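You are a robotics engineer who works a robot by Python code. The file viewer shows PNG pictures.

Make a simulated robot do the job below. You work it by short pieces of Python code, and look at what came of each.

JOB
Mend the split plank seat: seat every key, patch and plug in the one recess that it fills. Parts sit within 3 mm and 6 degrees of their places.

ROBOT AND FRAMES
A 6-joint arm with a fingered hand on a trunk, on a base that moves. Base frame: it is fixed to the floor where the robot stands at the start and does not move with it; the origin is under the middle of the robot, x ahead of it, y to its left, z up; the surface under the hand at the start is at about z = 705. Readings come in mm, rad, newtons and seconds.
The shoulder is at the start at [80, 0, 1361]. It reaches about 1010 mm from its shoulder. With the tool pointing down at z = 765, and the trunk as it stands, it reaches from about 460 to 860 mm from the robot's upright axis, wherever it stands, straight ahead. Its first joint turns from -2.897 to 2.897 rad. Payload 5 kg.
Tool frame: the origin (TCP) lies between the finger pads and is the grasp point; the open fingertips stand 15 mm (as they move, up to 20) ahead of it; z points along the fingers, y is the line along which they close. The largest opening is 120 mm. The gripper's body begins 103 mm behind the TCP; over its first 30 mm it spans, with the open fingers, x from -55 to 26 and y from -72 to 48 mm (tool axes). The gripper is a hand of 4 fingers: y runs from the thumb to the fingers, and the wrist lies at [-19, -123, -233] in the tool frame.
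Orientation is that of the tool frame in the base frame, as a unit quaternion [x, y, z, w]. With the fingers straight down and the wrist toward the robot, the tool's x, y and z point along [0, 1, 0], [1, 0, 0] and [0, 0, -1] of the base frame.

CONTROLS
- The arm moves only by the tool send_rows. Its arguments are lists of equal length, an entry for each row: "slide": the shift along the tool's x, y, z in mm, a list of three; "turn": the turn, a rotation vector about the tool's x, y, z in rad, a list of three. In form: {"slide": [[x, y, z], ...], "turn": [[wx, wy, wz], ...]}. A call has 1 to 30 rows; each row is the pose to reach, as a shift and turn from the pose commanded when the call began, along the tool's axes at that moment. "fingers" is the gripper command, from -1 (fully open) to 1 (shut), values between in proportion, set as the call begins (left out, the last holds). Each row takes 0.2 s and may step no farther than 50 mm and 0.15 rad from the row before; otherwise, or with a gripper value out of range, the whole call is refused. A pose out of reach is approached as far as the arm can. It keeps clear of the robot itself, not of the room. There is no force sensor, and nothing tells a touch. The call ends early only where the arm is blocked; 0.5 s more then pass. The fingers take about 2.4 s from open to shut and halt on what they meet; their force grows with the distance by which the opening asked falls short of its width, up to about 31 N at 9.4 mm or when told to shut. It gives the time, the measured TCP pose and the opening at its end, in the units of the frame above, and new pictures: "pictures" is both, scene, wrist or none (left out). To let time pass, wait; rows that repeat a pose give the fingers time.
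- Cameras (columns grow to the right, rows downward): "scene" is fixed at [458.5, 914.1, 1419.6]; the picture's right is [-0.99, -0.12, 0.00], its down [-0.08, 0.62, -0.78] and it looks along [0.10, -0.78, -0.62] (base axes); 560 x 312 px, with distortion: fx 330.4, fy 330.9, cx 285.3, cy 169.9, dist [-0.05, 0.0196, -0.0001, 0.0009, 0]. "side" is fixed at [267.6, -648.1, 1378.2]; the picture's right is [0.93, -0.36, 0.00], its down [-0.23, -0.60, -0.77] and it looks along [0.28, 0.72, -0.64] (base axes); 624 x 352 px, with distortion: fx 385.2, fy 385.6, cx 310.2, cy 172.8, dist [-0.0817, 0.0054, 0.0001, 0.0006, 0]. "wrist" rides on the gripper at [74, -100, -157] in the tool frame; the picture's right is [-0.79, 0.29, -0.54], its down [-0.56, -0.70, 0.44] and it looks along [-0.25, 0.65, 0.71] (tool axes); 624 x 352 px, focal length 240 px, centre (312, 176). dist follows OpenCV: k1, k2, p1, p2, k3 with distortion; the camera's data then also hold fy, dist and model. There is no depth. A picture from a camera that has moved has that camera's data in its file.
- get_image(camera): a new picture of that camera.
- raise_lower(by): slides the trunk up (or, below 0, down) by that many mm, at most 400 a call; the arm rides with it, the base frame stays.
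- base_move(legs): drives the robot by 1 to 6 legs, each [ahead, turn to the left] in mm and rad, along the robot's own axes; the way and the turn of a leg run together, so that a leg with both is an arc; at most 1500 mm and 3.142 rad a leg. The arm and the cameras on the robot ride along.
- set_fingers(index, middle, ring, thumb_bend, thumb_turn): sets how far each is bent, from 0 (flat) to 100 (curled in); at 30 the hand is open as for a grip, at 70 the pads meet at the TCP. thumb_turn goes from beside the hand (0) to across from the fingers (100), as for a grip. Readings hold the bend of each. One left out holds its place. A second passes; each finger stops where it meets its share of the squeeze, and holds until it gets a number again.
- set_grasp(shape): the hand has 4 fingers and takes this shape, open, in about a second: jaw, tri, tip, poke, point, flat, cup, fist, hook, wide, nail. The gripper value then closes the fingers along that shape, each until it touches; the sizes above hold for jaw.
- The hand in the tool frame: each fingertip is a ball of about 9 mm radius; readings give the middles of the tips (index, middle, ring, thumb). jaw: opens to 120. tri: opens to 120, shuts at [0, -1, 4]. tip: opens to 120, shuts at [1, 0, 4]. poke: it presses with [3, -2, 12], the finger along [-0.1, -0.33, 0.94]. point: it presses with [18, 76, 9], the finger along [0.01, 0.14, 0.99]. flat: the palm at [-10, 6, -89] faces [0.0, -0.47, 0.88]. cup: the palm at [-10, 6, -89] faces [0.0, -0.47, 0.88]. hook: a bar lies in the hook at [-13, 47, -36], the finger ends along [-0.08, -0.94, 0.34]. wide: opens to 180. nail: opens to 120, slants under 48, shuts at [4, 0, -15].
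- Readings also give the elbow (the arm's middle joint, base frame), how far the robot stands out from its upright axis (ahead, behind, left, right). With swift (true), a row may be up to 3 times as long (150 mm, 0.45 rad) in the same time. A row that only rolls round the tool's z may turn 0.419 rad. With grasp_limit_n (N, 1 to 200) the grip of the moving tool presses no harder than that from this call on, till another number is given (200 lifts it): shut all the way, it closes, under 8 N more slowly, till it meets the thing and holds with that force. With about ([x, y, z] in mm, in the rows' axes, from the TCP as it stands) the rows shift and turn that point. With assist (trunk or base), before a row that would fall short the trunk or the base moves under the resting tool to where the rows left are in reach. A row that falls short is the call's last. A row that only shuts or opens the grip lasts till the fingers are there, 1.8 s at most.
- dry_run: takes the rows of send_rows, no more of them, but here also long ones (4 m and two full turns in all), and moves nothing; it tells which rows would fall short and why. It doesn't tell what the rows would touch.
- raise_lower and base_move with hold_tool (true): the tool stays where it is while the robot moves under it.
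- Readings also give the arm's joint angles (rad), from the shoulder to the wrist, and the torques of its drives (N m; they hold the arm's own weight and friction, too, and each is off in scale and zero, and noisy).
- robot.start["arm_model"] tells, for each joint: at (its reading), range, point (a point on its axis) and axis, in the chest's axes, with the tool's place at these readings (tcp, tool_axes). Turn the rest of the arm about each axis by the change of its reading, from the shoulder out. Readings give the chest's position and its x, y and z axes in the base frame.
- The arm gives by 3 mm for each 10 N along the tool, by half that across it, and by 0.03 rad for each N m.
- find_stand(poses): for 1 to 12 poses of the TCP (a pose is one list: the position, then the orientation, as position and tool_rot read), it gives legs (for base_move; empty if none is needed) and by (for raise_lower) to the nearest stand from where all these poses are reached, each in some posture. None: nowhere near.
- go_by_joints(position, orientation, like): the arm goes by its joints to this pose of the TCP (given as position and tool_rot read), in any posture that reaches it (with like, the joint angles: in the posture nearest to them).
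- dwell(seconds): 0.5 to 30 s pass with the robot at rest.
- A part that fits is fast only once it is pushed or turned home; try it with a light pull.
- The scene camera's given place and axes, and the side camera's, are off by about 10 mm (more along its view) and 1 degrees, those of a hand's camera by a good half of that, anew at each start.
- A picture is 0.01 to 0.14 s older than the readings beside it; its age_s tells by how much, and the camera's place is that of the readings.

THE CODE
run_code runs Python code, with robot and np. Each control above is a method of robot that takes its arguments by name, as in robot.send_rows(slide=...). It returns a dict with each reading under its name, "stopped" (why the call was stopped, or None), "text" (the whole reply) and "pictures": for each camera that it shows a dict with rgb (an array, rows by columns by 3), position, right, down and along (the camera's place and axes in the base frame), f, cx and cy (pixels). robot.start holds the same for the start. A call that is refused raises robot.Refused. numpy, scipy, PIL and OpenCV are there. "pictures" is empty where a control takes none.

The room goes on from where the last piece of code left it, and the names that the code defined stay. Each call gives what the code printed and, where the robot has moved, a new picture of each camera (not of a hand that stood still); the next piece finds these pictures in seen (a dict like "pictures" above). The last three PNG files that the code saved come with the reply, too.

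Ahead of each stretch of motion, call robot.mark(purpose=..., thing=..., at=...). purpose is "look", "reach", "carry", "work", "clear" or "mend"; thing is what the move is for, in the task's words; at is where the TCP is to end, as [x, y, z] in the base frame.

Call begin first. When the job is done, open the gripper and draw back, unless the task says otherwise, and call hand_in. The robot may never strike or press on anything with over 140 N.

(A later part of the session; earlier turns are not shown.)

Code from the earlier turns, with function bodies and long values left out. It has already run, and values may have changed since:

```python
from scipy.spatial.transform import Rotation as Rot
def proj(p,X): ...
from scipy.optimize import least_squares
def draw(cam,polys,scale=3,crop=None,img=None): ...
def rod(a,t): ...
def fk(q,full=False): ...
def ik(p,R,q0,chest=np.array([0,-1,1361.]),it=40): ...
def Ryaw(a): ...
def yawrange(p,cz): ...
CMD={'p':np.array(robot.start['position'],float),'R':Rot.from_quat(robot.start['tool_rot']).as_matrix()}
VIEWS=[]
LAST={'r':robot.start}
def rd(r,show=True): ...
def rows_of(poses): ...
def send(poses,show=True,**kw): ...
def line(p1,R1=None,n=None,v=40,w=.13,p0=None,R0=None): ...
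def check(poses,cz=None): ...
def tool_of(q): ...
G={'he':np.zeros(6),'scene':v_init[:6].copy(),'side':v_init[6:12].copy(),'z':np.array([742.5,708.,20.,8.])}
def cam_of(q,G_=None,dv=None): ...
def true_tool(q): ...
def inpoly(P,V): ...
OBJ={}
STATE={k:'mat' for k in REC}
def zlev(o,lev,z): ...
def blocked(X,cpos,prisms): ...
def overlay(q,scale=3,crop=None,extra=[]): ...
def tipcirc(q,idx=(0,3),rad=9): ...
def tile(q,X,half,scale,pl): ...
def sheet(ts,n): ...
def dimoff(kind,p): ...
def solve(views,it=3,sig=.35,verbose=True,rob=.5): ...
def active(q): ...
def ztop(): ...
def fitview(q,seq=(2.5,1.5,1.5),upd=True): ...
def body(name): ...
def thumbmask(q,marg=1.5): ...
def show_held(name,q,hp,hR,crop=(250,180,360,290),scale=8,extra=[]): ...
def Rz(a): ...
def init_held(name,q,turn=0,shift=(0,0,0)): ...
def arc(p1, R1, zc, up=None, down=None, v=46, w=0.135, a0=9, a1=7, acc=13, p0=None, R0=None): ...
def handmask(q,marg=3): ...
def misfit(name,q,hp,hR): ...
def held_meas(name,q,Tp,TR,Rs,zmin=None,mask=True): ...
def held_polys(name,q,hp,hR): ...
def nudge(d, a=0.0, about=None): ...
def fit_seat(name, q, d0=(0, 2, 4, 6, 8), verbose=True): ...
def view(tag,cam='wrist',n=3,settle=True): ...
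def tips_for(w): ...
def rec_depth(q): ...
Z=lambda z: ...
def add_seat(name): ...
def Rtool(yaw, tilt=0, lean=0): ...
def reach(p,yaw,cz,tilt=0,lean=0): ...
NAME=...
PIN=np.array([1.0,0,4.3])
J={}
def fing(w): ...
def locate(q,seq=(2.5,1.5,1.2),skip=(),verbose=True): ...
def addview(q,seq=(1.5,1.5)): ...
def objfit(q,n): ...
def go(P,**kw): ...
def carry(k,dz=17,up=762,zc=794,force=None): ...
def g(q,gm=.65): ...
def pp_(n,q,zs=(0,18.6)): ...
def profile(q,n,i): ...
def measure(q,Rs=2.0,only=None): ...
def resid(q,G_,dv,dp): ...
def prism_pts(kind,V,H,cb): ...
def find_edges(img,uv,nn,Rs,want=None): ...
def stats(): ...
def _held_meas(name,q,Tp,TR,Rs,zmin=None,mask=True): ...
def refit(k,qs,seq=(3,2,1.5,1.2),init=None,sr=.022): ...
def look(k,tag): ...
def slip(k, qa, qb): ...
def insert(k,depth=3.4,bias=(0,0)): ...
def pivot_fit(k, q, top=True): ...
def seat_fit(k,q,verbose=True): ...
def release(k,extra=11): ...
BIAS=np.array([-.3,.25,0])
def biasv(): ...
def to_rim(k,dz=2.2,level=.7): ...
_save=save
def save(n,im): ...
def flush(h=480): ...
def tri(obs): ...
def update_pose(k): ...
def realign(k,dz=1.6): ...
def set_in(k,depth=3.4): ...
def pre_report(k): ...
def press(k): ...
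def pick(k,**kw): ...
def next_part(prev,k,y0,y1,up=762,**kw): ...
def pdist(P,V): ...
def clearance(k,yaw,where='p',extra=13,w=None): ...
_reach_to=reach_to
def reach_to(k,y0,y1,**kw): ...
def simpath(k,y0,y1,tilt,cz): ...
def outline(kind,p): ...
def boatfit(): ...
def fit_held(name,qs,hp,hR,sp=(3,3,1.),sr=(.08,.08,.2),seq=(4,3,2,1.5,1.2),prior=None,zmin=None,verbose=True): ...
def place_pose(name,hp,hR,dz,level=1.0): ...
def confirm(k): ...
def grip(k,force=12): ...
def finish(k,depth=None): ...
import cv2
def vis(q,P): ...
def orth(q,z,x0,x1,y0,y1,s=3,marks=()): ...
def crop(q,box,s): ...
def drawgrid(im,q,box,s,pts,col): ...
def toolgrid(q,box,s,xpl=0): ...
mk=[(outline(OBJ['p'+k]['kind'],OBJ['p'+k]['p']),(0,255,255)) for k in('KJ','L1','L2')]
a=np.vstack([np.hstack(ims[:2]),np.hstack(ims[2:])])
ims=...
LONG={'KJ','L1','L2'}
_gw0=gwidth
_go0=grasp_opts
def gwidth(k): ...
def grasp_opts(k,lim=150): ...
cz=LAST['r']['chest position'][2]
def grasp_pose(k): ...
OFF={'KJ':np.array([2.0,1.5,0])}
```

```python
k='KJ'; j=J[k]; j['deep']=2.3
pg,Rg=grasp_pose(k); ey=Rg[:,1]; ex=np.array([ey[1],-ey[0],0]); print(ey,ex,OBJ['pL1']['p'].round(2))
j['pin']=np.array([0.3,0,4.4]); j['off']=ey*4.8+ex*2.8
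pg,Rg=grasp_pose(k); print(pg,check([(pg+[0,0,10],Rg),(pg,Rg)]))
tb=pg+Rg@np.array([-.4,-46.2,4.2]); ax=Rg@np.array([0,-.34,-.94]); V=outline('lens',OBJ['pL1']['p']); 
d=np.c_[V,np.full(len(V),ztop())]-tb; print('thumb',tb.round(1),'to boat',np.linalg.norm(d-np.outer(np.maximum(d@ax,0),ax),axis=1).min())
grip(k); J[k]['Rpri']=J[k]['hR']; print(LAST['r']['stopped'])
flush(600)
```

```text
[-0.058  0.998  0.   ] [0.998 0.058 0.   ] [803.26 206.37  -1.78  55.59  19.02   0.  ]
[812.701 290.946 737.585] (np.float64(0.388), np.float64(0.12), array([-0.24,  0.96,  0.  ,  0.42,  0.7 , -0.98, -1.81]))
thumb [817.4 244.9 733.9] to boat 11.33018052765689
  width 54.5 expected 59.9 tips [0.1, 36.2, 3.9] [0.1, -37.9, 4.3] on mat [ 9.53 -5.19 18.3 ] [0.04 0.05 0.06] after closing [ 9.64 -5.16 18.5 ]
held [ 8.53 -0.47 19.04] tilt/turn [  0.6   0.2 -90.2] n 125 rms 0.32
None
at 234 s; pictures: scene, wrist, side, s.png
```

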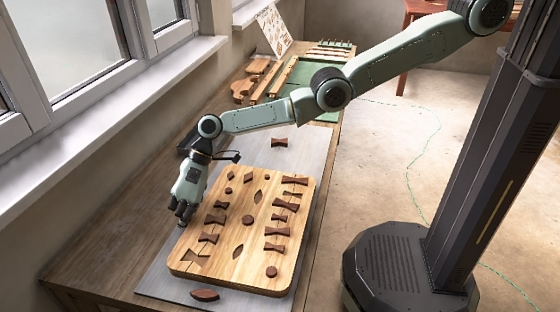

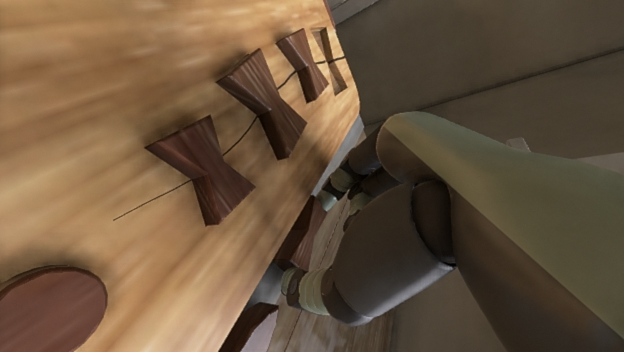

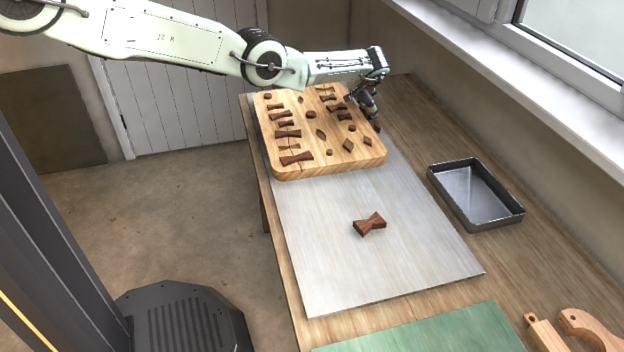

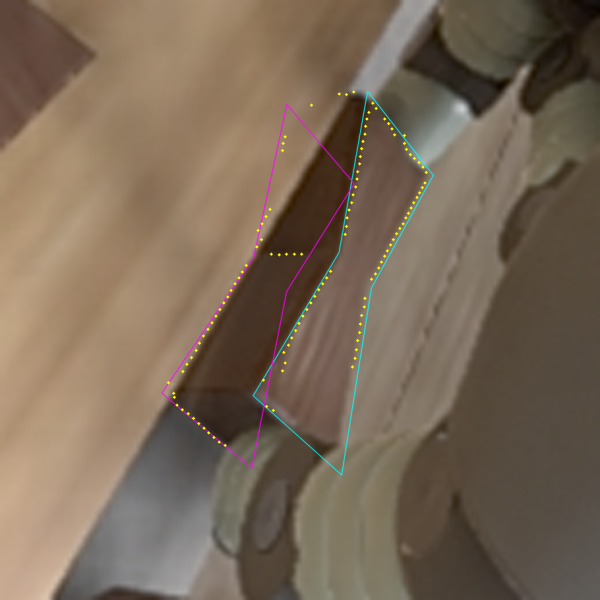

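```python
q=j['shut']; q['toponly']=True
z0,R0=init_held(k,q); z0[1]=-.85
hp,hR=fit_held(k,[q],z0,R0,sp=(2,2,.3),sr=(.02,.03,.1)); j.update(hp=hp,hR=hR,Rpri=hR)
print(np.degrees((true_tool(q)[1]@hR)[:2,2]))
save('b.png',show_held(k,q,hp,hR,(235,175,365,305),7))
j['hz'][1]=-.85
carry(k,up=776)
flush(600)
```

```text
held [ 8.91 -0.7  18.74] tilt/turn [  0.4  -0.3 -90. ] n 88 rms 0.2
[-0.492 -0.271]
  cam KJ_hover n 652 rms 0.38 dv [1.15 0.16 0.28] sd [0.03 0.06 0.09] true-cmd [ 1.75  1.95 -0.3 ] [-0.06 -0.28 -0.02]
held [ 9.28 -0.94 18.19] tilt/turn [  1.2   0.7 -88.9] n 154 rms 0.3
held [ 9.38 -0.99 18.14] tilt/turn [  1.2   0.6 -89. ] n 153 rms 0.29
part - recess [ 1.65  2.54 17.09] turn deg -0.97 lean deg (x,y) [0.7 0.8]
  width 54.1 rec [511.97 174.14  -0.15  60.59  26.86  12.05] (32, 0.14305784130104515)
at 238 s; pictures: scene, wrist, side, s.png
```

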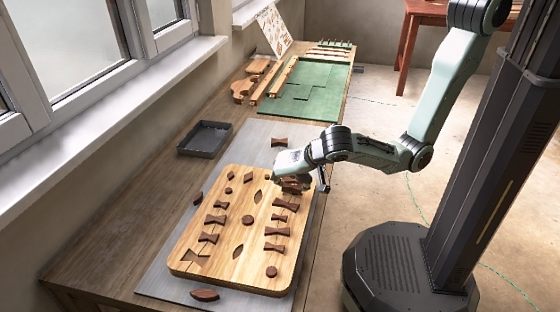

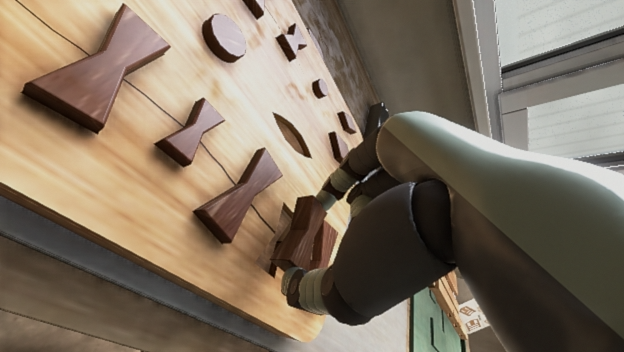

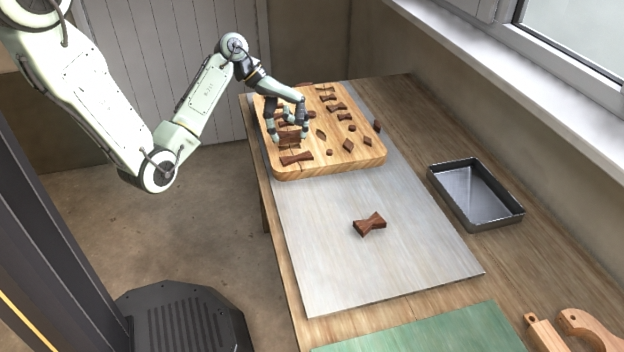

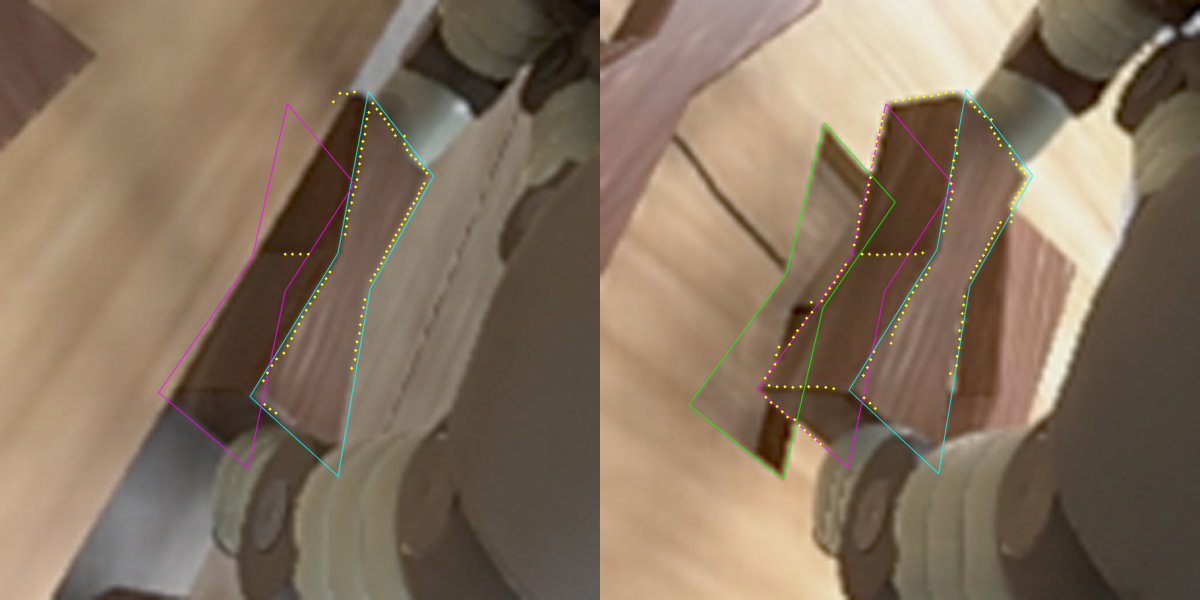

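```python
print(BIAS)
ok=set_in('KJ',None); print(ok)
flush(450)
```

```text
[-0.3   0.25  0.  ]
  cam KJ_rim n 572 rms 0.44 dv [0.96 0.74 0.57] sd [0.03 0.08 0.09] true-cmd [ 2.07  0.48 -1.66] [-0.1  -0.31 -0.  ]
part - recess [ 0.7  -1.65  0.66] turn deg -0.03 lean deg (x,y) [0.2 0.5]
  slip px [nan, 0.29, -0.1] torque 15.61 10.01
part - recess [ 0.7  -1.65  0.66] turn deg -0.03 lean deg (x,y) [0.2 0.5]
  cam KJ_rim n 567 rms 0.43 dv [1.39 0.95 0.41] sd [0.03 0.08 0.09] true-cmd [ 2.15  1.24 -0.91] [-0.07 -0.35 -0.01]
part - recess [0.3  0.46 2.35] turn deg -0.0 lean deg (x,y) [0.1 0.4]
  slip px [nan, 0.29, -0.1] torque 16.08 9.28
part - recess [0.3  0.46 2.35] turn deg -0.0 lean deg (x,y) [0.1 0.4]
  cam KJ_in n 540 rms 0.53 dv [1.17 1.08 1.14] sd [0.03 0.08 0.09] true-cmd [ 2.76  0.45 -1.97] [-0.11 -0.42 -0.1 ]
part - recess [ 0.85 -1.11 -5.18] turn deg -0.09 lean deg (x,y) [0.  0.5]
  slip px [nan, 0.27, 0.13] torque 16.43 9.16
  cam KJ_rel n 535 rms 0.48 dv [1.22 1.12 1.2 ] sd [0.03 0.09 0.09] true-cmd [ 2.75  0.42 -1.88] [-0.12 -0.42 -0.08]
part - recess [ 0.39  0.19 -8.03] turn deg -0.94 lean deg (x,y) [0.9 0.2]
  score 0.66 at depth 8.0 SEATED
True
at 243 s; pictures: scene, wrist, side, s.png
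```

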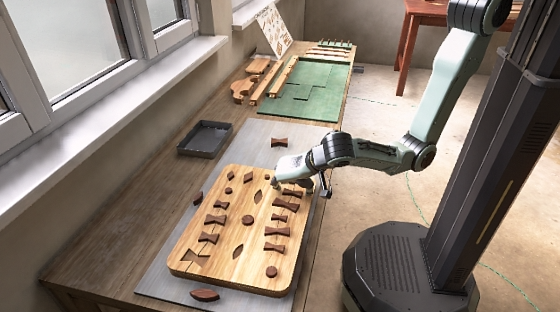

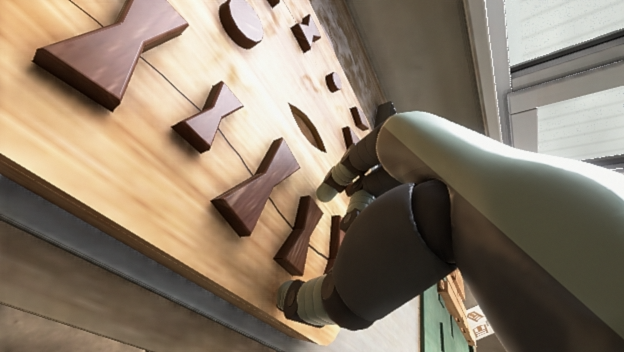

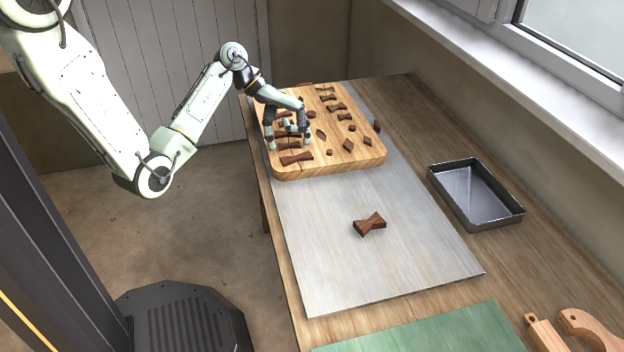

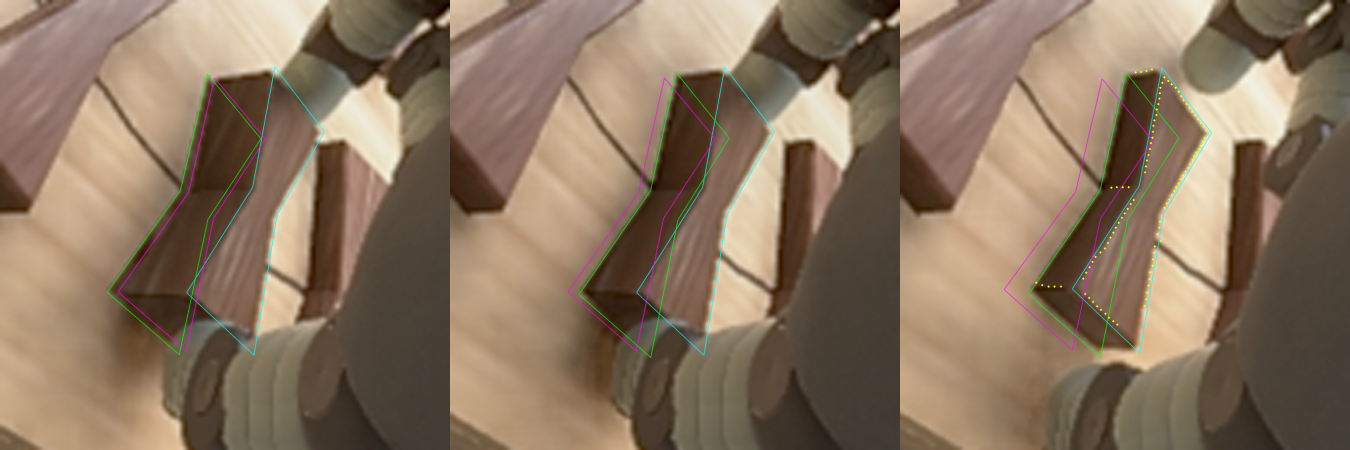

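```python
_press0=press
def press(k):
    if k not in LONG: return _press0(k)
    j=J[k]; R=CMD['R']; p,_=true_tool(j['last']); off=p-CMD['p']; top=G['z'][0]-G['z'][3]+G['z'][2]
    xy=OBJ['r'+k]['p'][:2]-(R@np.array([.3,0,11]))[:2]-off[:2]; Z=lambda z:(np.r_[xy,top+z-off[2]],R)
    robot.mark(purpose='work',thing=NAME[k]+': press it home',at=[*xy,top+13])
    go([Z(z) for z in [18,24,24,20.5,17,13.5,10]],fingers=fing(.35*gwidth(k))); r=LAST['r']
    print('  pressed at',round(r['position'][2]-top,1),'over its top, gave',round(r['position'][2]-CMD['p'][2],1),r['stopped'],r['width']); add_seat(k)
print([(t,simpath('L1',78,75.7,t,cz)) for t in(9,10,11,12,14)])
press('KJ')
q=_reach_to('L1',78,76,tilt=12,extra=9,deep=3.2,above=25)
print(LAST['r']['width'],LAST['r']['fingertips'],LAST['r']['stopped'],J['L1']['ok'])
flush(600)
```

```text
[(9, (np.float64(0.18), 12)), (10, (np.float64(0.25), 12)), (11, (np.float64(0.31), 12)), (12, (np.float64(0.35), 12)), (14, (np.float64(0.43), 12))]
  pressed at 14.8 over its top, gave 2.9 None 21.7
  cam L1_pre n 406 rms 0.15 dv [0.6  1.02 0.9 ] sd [0.03 0.06 0.16] true-cmd [-0.36 -0.12  0.55] [ 0.07  0.01 -0.36]
  part edges 45 0.38
  part [803.28 206.36  -1.78  55.59  18.94   0.  ] change [ 0.18 -0.01 -0.    0.03 -0.05  0.  ] (45, 0.30631162077368373)
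66.4 [[0.4, 42.5, 4.5], [-11.2, -4.1, -56.3], [-32.8, -8.5, -65.6], [-0.6, -43.2, 4.1]] None True
at 248 s; pictures: scene, wrist, side, s.png
```

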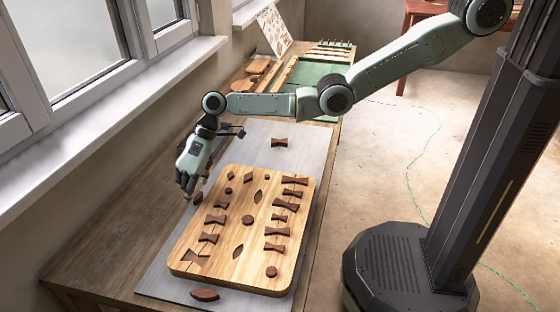

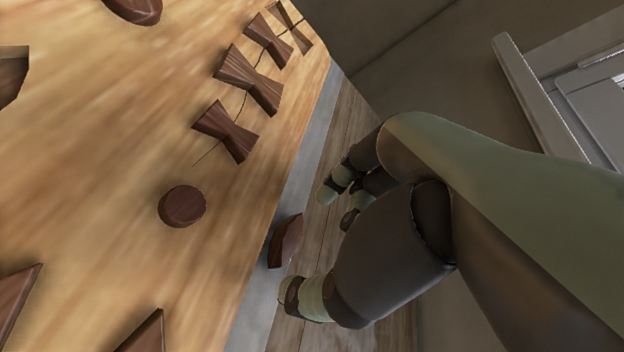

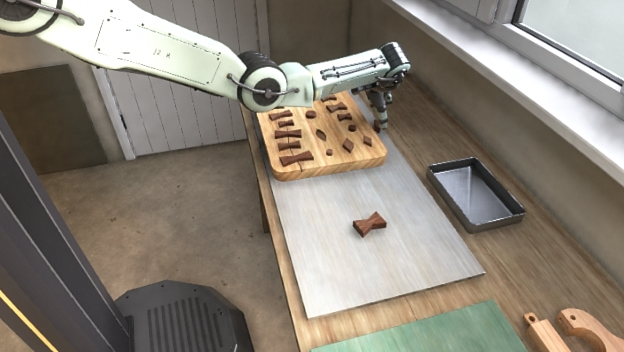

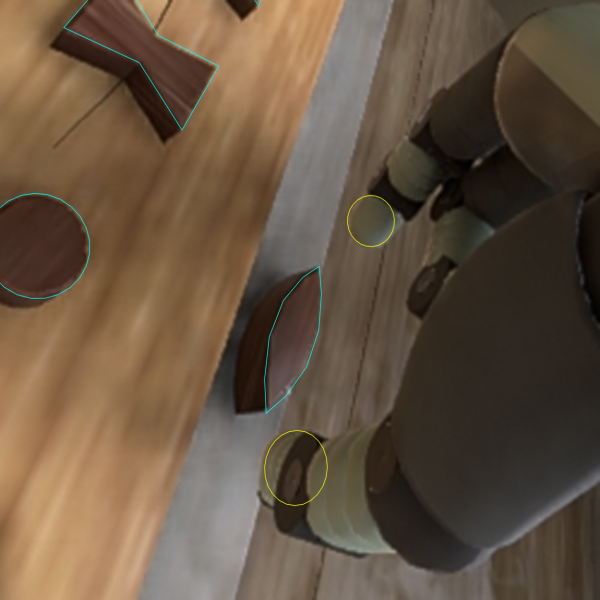

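```python
def lower_open(k):
    j=J[k]; pg,Rg=grasp_pose(k); pt,Rt=true_tool(j['pre']); off=pt-CMD['p']; pc=pg-off; p0=CMD['p']; h=p0[2]-pc[2]
    a=Rot.from_matrix(Rt@CMD['R'].T).as_rotvec()[2]; Rg=Rz(-a)@Rg
    go([(np.r_[pc[:2],p0[2]-h*.27],Rg),(pc+[0,0,h*.33],Rg),(pc+[0,0,2.5],Rg),(pc,Rg)])
    return line_up(k)
def line_up(k):
    j=J[k]; qo=view(k+'_open',n=3); locate(qo,seq=(2,1.5,1.2)); j['open_q']=qo
    p,R=true_tool(qo); o=OBJ['p'+k]['p']; e=np.array([np.cos(o[2]),np.sin(o[2]),0]); e*=np.sign(e@R[:,1]); n=np.array([e[1],-e[0],0])
    out=[]
    for t in (np.array([0.1,qo['log']['fingertips'][0][1],4.4]),np.array([-0.2,qo['log']['fingertips'][3][1],4.1])):
        d=p+R@t-np.r_[o[:2],ztop()]; out.append([d@n,abs(d@e)-o[3]/2-9.2,d[2]])
    print('  index, thumb: aside, gap, height',np.round(out,2).tolist(),objfit(qo,'p'+k)); save('a.png',overlay(qo,5,(220,160,400,330),tipcirc(qo))); return np.array(out)
def shut_on(k,force=7):
    j=J[k]; qo=j['open_q']; z0,R0=init_held(k,qo)
    r=send([(CMD['p'].copy(),CMD['R'].copy())],fingers=1,grasp_limit_n=force,show=False); STATE[k]='hand'
    q=view(k+'_shut'); q['held']=(k,z0,R0); locate(q,verbose=False); z1,_=init_held(k,q)
    print('  width',r['width'],'expected',round(gwidth(k),1),'tips',r['fingertips'][0],r['fingertips'][3],'on mat',z0.round(2),'after closing',z1.round(2))
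    z0=.7*z0+.3*z1; tips=np.array(r['fingertips']); z0[1]=(tips[0,1]+tips[3,1])/2; q['toponly']=True
    hp,hR=fit_held(k,[q],z0,R0,sp=(2,2,.3),sr=(.02,.03,.1)); j['hz']=z0
    j.update(hp=hp,hR=hR,shut=q,Rpri=hR); save('b.png',show_held(k,q,hp,hR,(235,175,365,305),7))
k='L1'; j=J[k]; j['pin']=np.array([0,-.4,4.3])
o=lower_open(k)
if np.abs(o[:,0]).max()<1.2: shut_on(k)
flush(600)
```

```text
cam L1_open n 411 rms 0.15 dv [ 0.17  1.02 -1.18] sd [0.04 0.07 0.11] true-cmd [0.48 0.54 0.28] [ 0.13  0.06 -0.18]
  index, thumb: aside, gap, height [[0.41, 6.87, -3.64], [0.88, 4.84, -3.45]] (43, 0.6044171872337437)
  width 50.9 expected 55.6 tips [-0.3, 34.1, 5.3] [0.0, -35.7, 3.6] on mat [ 3.81 -1.4  19.37] after closing [ 3.62 -1.29 19.34]
held [ 3.63 -0.84 19.4 ] tilt/turn [  0.7   0.6 -88.8] n 63 rms 0.27
at 251 s; pictures: scene, wrist, side, s.png
```

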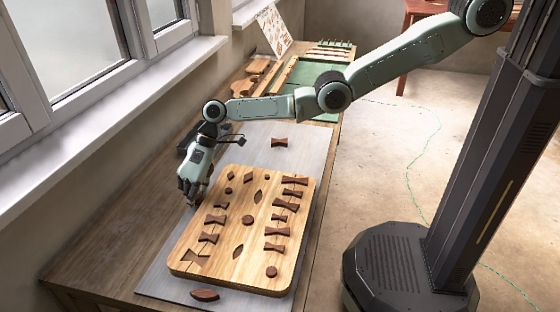

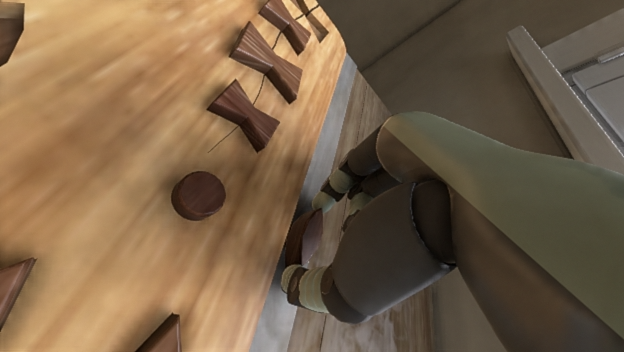

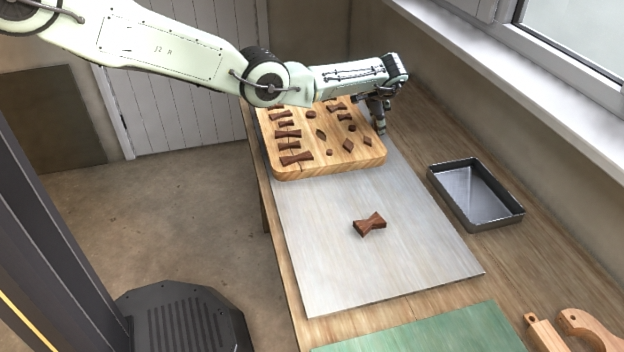

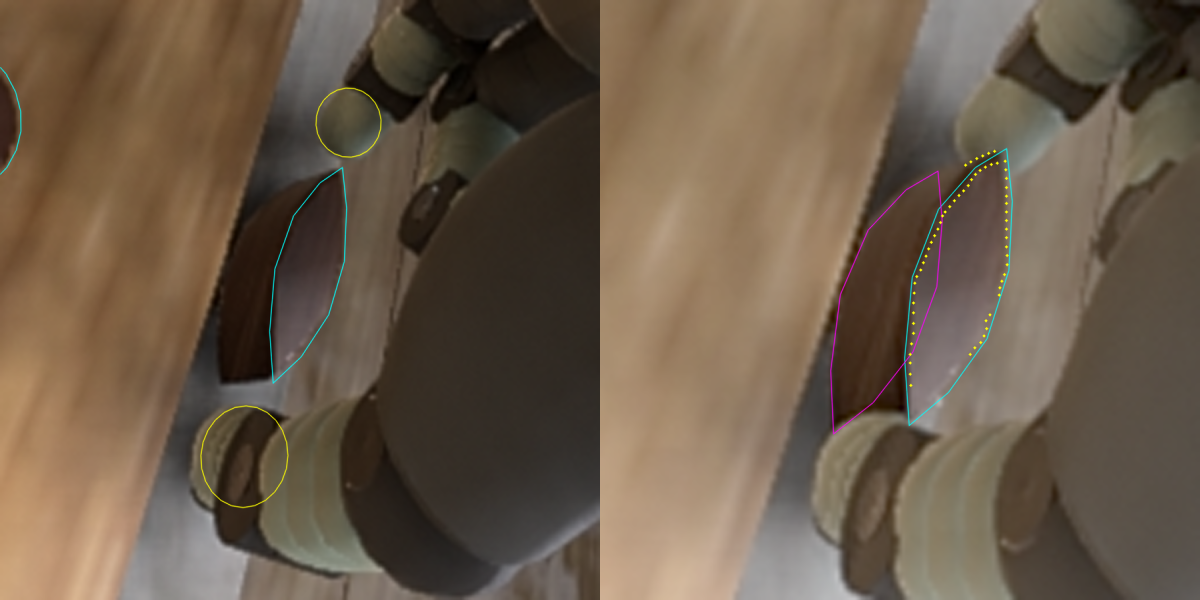

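```python
carry(k,up=776)
flush(600)
```

```text
cam L1_hover n 289 rms 0.52 dv [-0.84  0.23 -1.09] sd [0.06 0.08 0.14] true-cmd [0.1  0.21 1.68] [-0.41  0.14 -0.38]
held [ 4.04 -0.61 19.26] tilt/turn [ -0.7   0.3 -89.4] n 103 rms 0.18
held [ 4.05 -0.62 19.26] tilt/turn [ -0.7   0.3 -89.4] n 103 rms 0.17
part - recess [-0.35  0.6  18.55] turn deg 0.29 lean deg (x,y) [1.2 0.1]
  width 50.5 rec [627.73 407.6   -1.82  56.97  20.25   0.  ] (15, 0.15985075973190685)
at 254 s; pictures: scene, wrist, side, s.png
```

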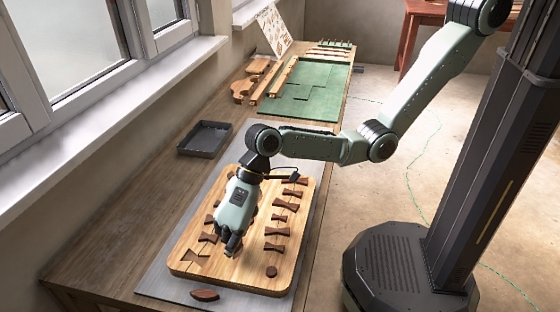

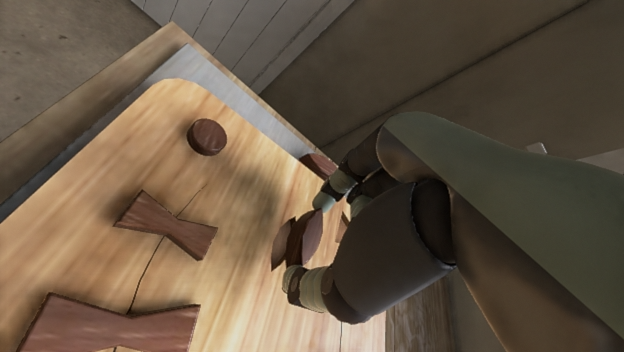

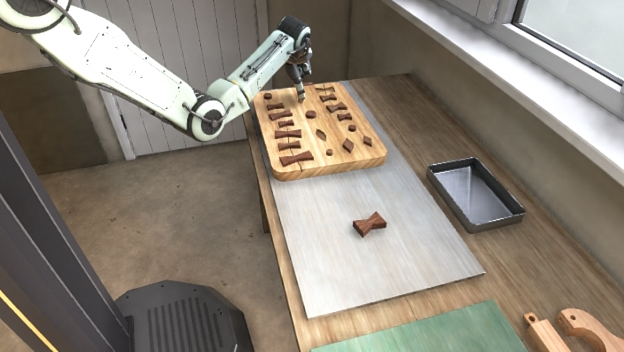

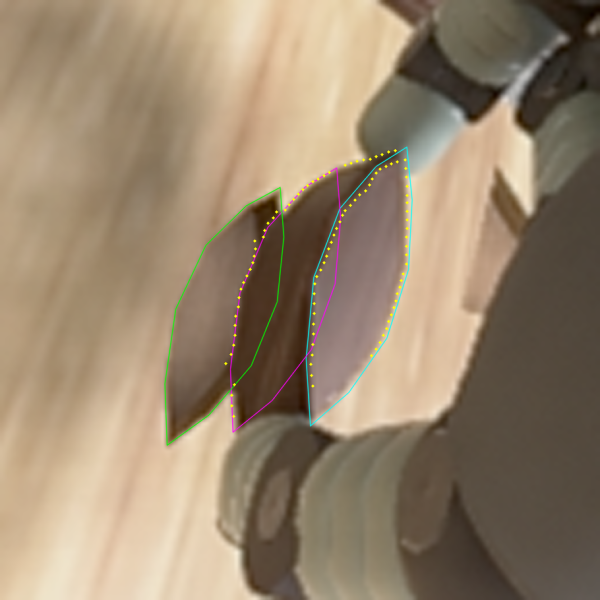

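```python
ok=set_in('L1',None); print(ok)
flush(450)
```

```text
cam L1_rim n 264 rms 0.27 dv [-0.31 -0.24 -1.56] sd [0.05 0.06 0.12] true-cmd [-0.18  0.82  1.58] [-0.31  0.07 -0.36]
part - recess [0.16 0.61 2.34] turn deg -0.11 lean deg (x,y) [ 0.1 -0.1]
  slip px [nan, -0.05, -0.07] torque 25.14 10.3
part - recess [0.16 0.61 2.34] turn deg -0.11 lean deg (x,y) [ 0.1 -0.1]
  cam L1_in n 262 rms 0.2 dv [-0.76  0.26 -0.84] sd [0.05 0.06 0.11] true-cmd [1.53 0.74 2.98] [-0.26  0.03 -0.53]
part - recess [ 2.07  0.1  -1.96] turn deg -0.17 lean deg (x,y) [ 0.1 -0.1]
  slip px [nan, -0.37, 0.65] torque 22.77 8.71
  cam L1_rel n 249 rms 0.2 dv [-0.03  0.38 -0.73] sd [0.05 0.06 0.12] true-cmd [0.34 1.5  2.55] [-0.46  0.09 -0.49]
part - recess [-0.09  0.11 -4.61] turn deg 0.85 lean deg (x,y) [-2.2  0.2]
  score 0.48 at depth 5.0 NOT SEATED
False
at 257 s; pictures: scene, wrist, side, s.png
```

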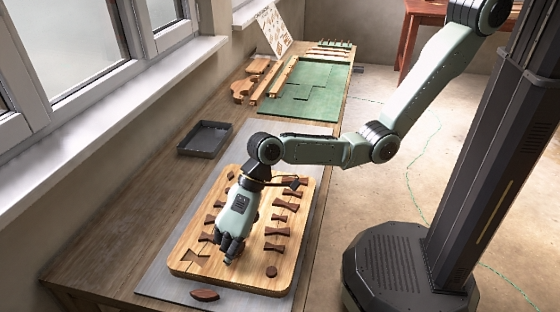

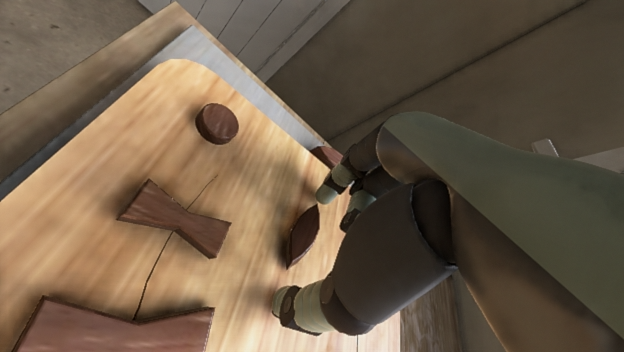

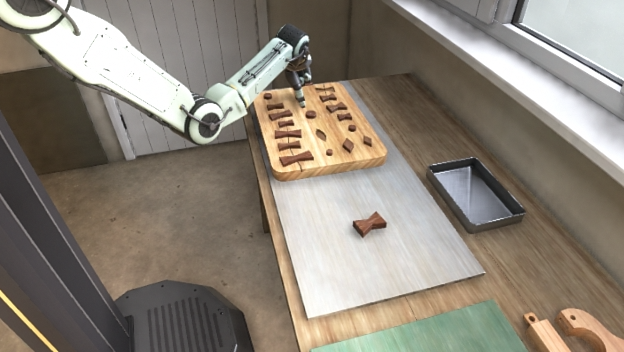

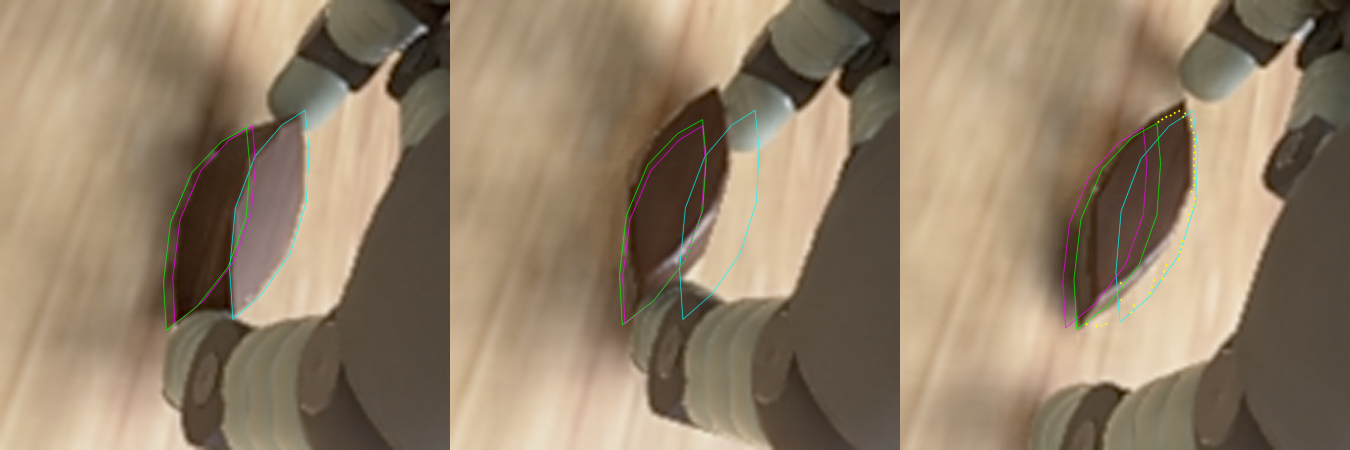

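```python
k='L1'; j=J[k]
qw=view('L1_tip',n=6); qw['log']['fingertips']=LAST['r']['fingertips']; qw['held']=(k,j['hp']+[0,0,3],j['hR']); locate(qw)
qs=view('L1_tip',cam='scene',n=8); qd=view('L1_tip',cam='side',n=8)
print(LAST['r']['fingertips'],LAST['r']['width'],true_tool(qw)[0])
def cropn(q,box,s,g=.6):
    x0,y0,x1,y1=box; im=np.clip(q['rgb'][y0:y1,x0:x1],0,255).astype(np.float32)
    im=cv2.resize(im,None,fx=s,fy=s,interpolation=cv2.INTER_CUBIC); return np.clip((np.clip(im,0,255)/255)**g*255,0,255).astype(np.uint8).copy()
c=np.r_[OBJ['r'+k]['p'][:2],752]
def around(q,c,hw,hh,s,g=.6):
    u,v=proj(cam_of(q),np.array([c],float))[0]; box=(int(u-hw),int(v-hh),int(u-hw)+2*hw,int(v-hh)+2*hh); return cropn(q,box,s,g),box,s
ims=[around(VIEWS[-5],c,35,45,8)[0],around(qw,c,35,45,8)[0],around(qs,c,12,18,20)[0],around(qd,c,12,18,20)[0]]
print(VIEWS[-5]['tag'])
_save('o.png',np.hstack(ims))
```

```text
cam L1_tip n 249 rms 0.21 dv [-0.03  0.37 -0.74] sd [0.05 0.06 0.12] true-cmd [0.33 1.49 2.55] [-0.47  0.1  -0.49]
[[0.0, 42.7, 5.2], [-10.8, -4.8, -56.6], [-32.9, -7.3, -66.2], [1.1, -52.3, 3.1]] 74.0 [628.481 408.991 765.308]
L1_in
at 257 s; pictures: none, as the robot has not moved
```

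```python
_save('t1.png',np.hstack(ims))
```

```text
at 257 s; pictures: none, as the robot has not moved
```

View /workdir/runs/start0/t1.png

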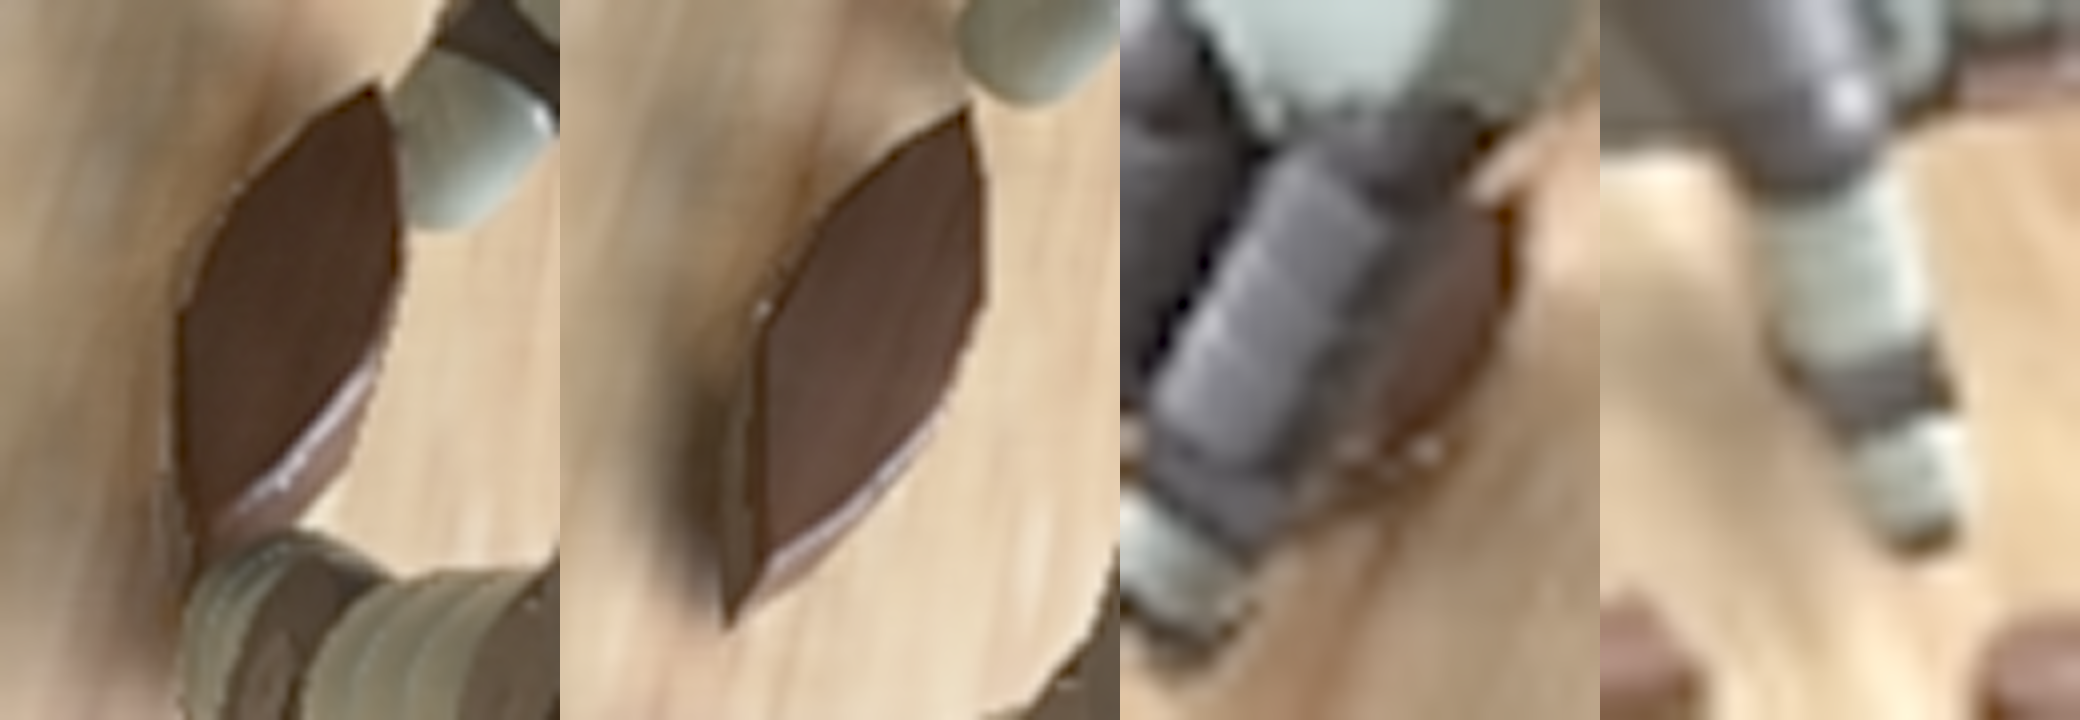

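```python
_,box,s=around(qw,c,35,45,8)
kind,V,H=body(k); print(V.round(1),H,box)
ro=OBJ['r'+k]['p']; th=ro[2]+np.pi  # long axis toward +y (far end)
R0=Rz(th); camw=cam_of(qw)
px=lambda a:(np.array(a,float)-[560,0])/8-.5+box[:2]
obs=np.array([px((968,103)),px((765,570))]); mod=np.array([[V[:,0].max()-.8,0,H],[V[:,0].min()+.8,0,H]])
p,R=true_tool(qw); res=[]
for roll in (-45,-35,-25,-15):
  for zc_ in (-3,0,3):
    def pose(x): return np.r_[ro[:2],G['z'][0]]+x[:3], R0@Rot.from_euler('xyz',[np.radians(roll),x[3],x[4]]).as_matrix()
    def rs(x):
        T,Rr=pose(x); return np.r_[(proj(camw,mod@Rr.T+T)-obs).ravel(),(x[2]-zc_),x[:2]/30,x[3:]/.5]
    x=least_squares(rs,np.zeros(5)).x; T,Rr=pose(x); qw['toponly']=False
    h,hR=fit_held(k,[qw],R.T@(T-p),R.T@Rr,sp=(5,5,3),sr=(.3,.3,.3),seq=(2.5,1.8,1.3,1.2),zmin=G['z'][0]+1,verbose=False)
    T,Rr=p+R@h,R@hR; M=qw['HM']; e=((proj(camw,M[:,:3]@Rr.T+T)-M[:,3:5])*M[:,5:7]).sum(1); sc=(M[:,7]*np.exp(-.5*(e/.4)**2)).sum()
    res.append((sc,h,hR)); print(roll,zc_,(R0.T@(T-np.r_[ro[:2],G['z'][0]])).round(1),np.degrees(Rot.from_matrix(R0.T@Rr).as_euler('xyz')).round(1),len(e),round(sc,1),(np.median(abs(e))*1.48).round(2))
sc,h,hR=max(res,key=lambda r:r[0]); h,hR=fit_held(k,[qw],h,hR,sp=(5,5,3),sr=(.3,.3,.3),seq=(1.2,),zmin=G['z'][0]+1,verbose=False)
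_save('t2.png',show_held(k,qw,h,hR,(255,190,345,285),9))
```

```text
[[ 27.8   0. ]
 [ 23.5   2.6]
 [ 19.3   5.2]
 [ 13.1   7.4]
 [  6.9   9.5]
 [  0.    9.5]
 [ -6.9   9.5]
 [-13.1   7.4]
 [-19.3   5.2]
 [-23.5   2.6]
 [-27.8   0. ]
 [-23.5  -2.6]
 [-19.3  -5.2]
 [-13.1  -7.4]
 [ -6.9  -9.5]
 [  0.   -9.5]
 [  6.9  -9.5]
 [ 13.1  -7.4]
 [ 19.3  -5.2]
 [ 23.5  -2.6]] 19.133478285875686 (266, 191, 336, 281)
-45 -3 [ 2.1 -4.9 -1.5] [-36.4  -0.6  -4.7] 82 47.0 0.35
-45 0 [-0.8 -3.4  2.3] [-39.1   0.2  -4.1] 86 55.8 0.25
-45 3 [-1.1 -3.1  2.6] [-38.9   0.5  -4.2] 85 55.8 0.29
-35 -3 [-2.  -0.6  2.4] [-31.2   1.2  -4.5] 101 64.7 0.26
-35 0 [-2.2 -0.4  2.6] [-31.1   1.5  -4.7] 102 65.0 0.26
-35 3 [-2.3 -0.3  2.8] [-31.1   1.8  -4.9] 103 65.9 0.26
-25 -3 [ 1.7 -1.2 -2.5] [-21.4   5.1  -5.7] 71 54.6 0.12
-25 0 [-2.2 -0.4  2.7] [-31.1   1.6  -4.8] 103 65.8 0.25
-25 3 [-7.3  6.1  7.8] [-23.8  -0.8  -2.9] 108 53.9 0.54
-15 -3 [-3.   4.2  2.7] [-18.2   4.1  -7.1] 84 53.7 0.37
-15 0 [-3.9  5.   3.6] [-18.1   5.4  -7.9] 87 55.4 0.37
-15 3 [-10.   10.2  10.3] [-19.4   6.1 -11. ] 97 47.7 0.55
at 257 s; pictures: t2.png
```

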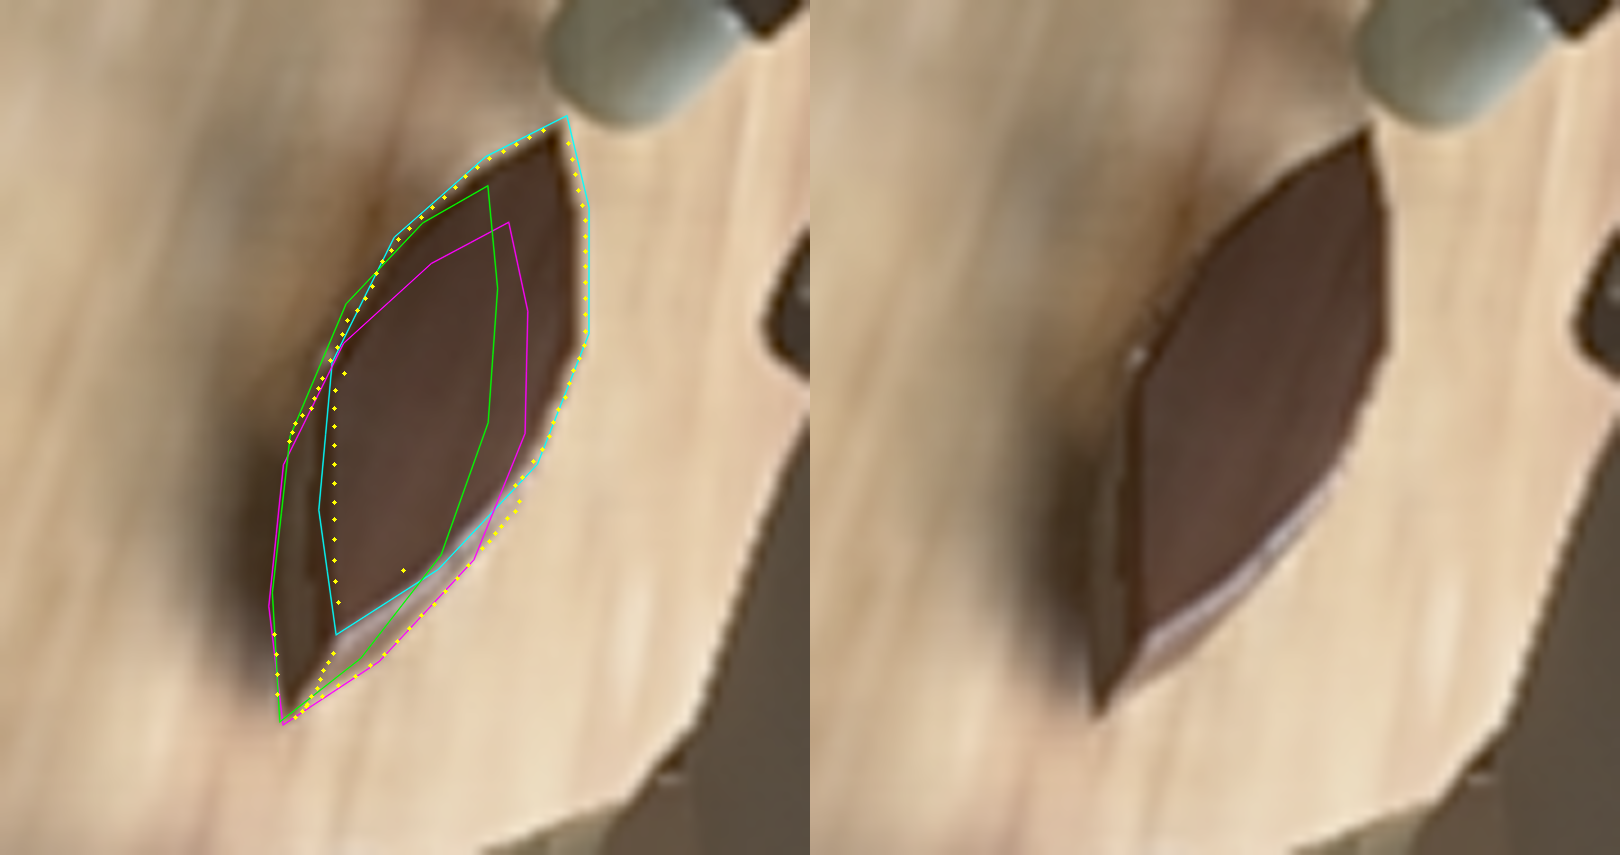

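```python
LONG={'KJ'}
TT,TR_=p+R@h,R@hR; QA=qw
yw=np.degrees(th)-90; print(yw,clearance('L1',yw,'r',extra=34))
Rm=Rtool(yw,0,0); ey=Rm[:,1]; cr=np.r_[ro[:2],G['z'][0]]
pm=cr-ey*3+[0,0,45]
robot.mark(purpose='mend',thing=NAME[k]+': stand it upright',at=(pm-[0,0,27]).tolist())
p0,Rc=CMD['p'].copy(),CMD['R'].copy()
P1=[(p0+[0,0,z],Rc) for z in(9,21,30)]
n=13; rv=Rot.from_matrix(Rc.T@Rm).as_rotvec(); w=np.array([.5]+[1]*(n-2)+[.5]); f=np.cumsum(w)/w.sum()
P2=[(P1[-1][0]+(pm-P1[-1][0])*x+[0,0,3*np.sin(np.pi*x)],Rc@Rot.from_rotvec(rv*x).as_matrix()) for x in f]
print(check(P1+P2),np.linalg.norm(rv)/w.sum(),check(P1+P2+[(pm-[0,0,27],Rm),(pm-[0,0,20]+ey*10,Rm)]))
go(P1); go(P2,fingers=fing(34))
QB=view('L1_mend',n=4); QB['held']=(k,)+tuple([true_tool(QB)[1].T@(TT-true_tool(QB)[0]),true_tool(QB)[1].T@TR_]); locate(QB,skip=('rL1',))
print(LAST['r']['width'],LAST['r']['fingertips'])
p2,R2=true_tool(QB); QB['HM']=[]
_save('t2.png',show_held(k,QB,R2.T@(TT-p2),R2.T@TR_,(235,185,345,295),8))
```

```text
-14.448016182640544 [(np.float64(16.7), 'sKH'), (np.float64(24.3), 'sKF')]
(np.float64(0.453), np.float64(0.16), array([-0.78,  0.6 ,  0.  ,  1.32, -0.54, -1.55,  0.94])) 0.13319245284590178 (np.float64(0.453), np.float64(0.16), array([-0.77,  0.6 ,  0.  ,  1.25, -0.54, -1.49,  0.96]))
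  cam L1_mend n 217 rms 0.26 dv [1.57 0.82 0.06] sd [0.1  0.1  0.11] true-cmd [1.7  0.79 0.74] [-0.15 -0.13 -0.28]
36.2 [[1.0, 26.2, 5.3], [-11.5, -4.7, -55.2], [-33.0, -7.5, -64.4], [-0.1, -26.8, 2.9]]
at 262 s; pictures: scene, wrist, side, t2.png
```

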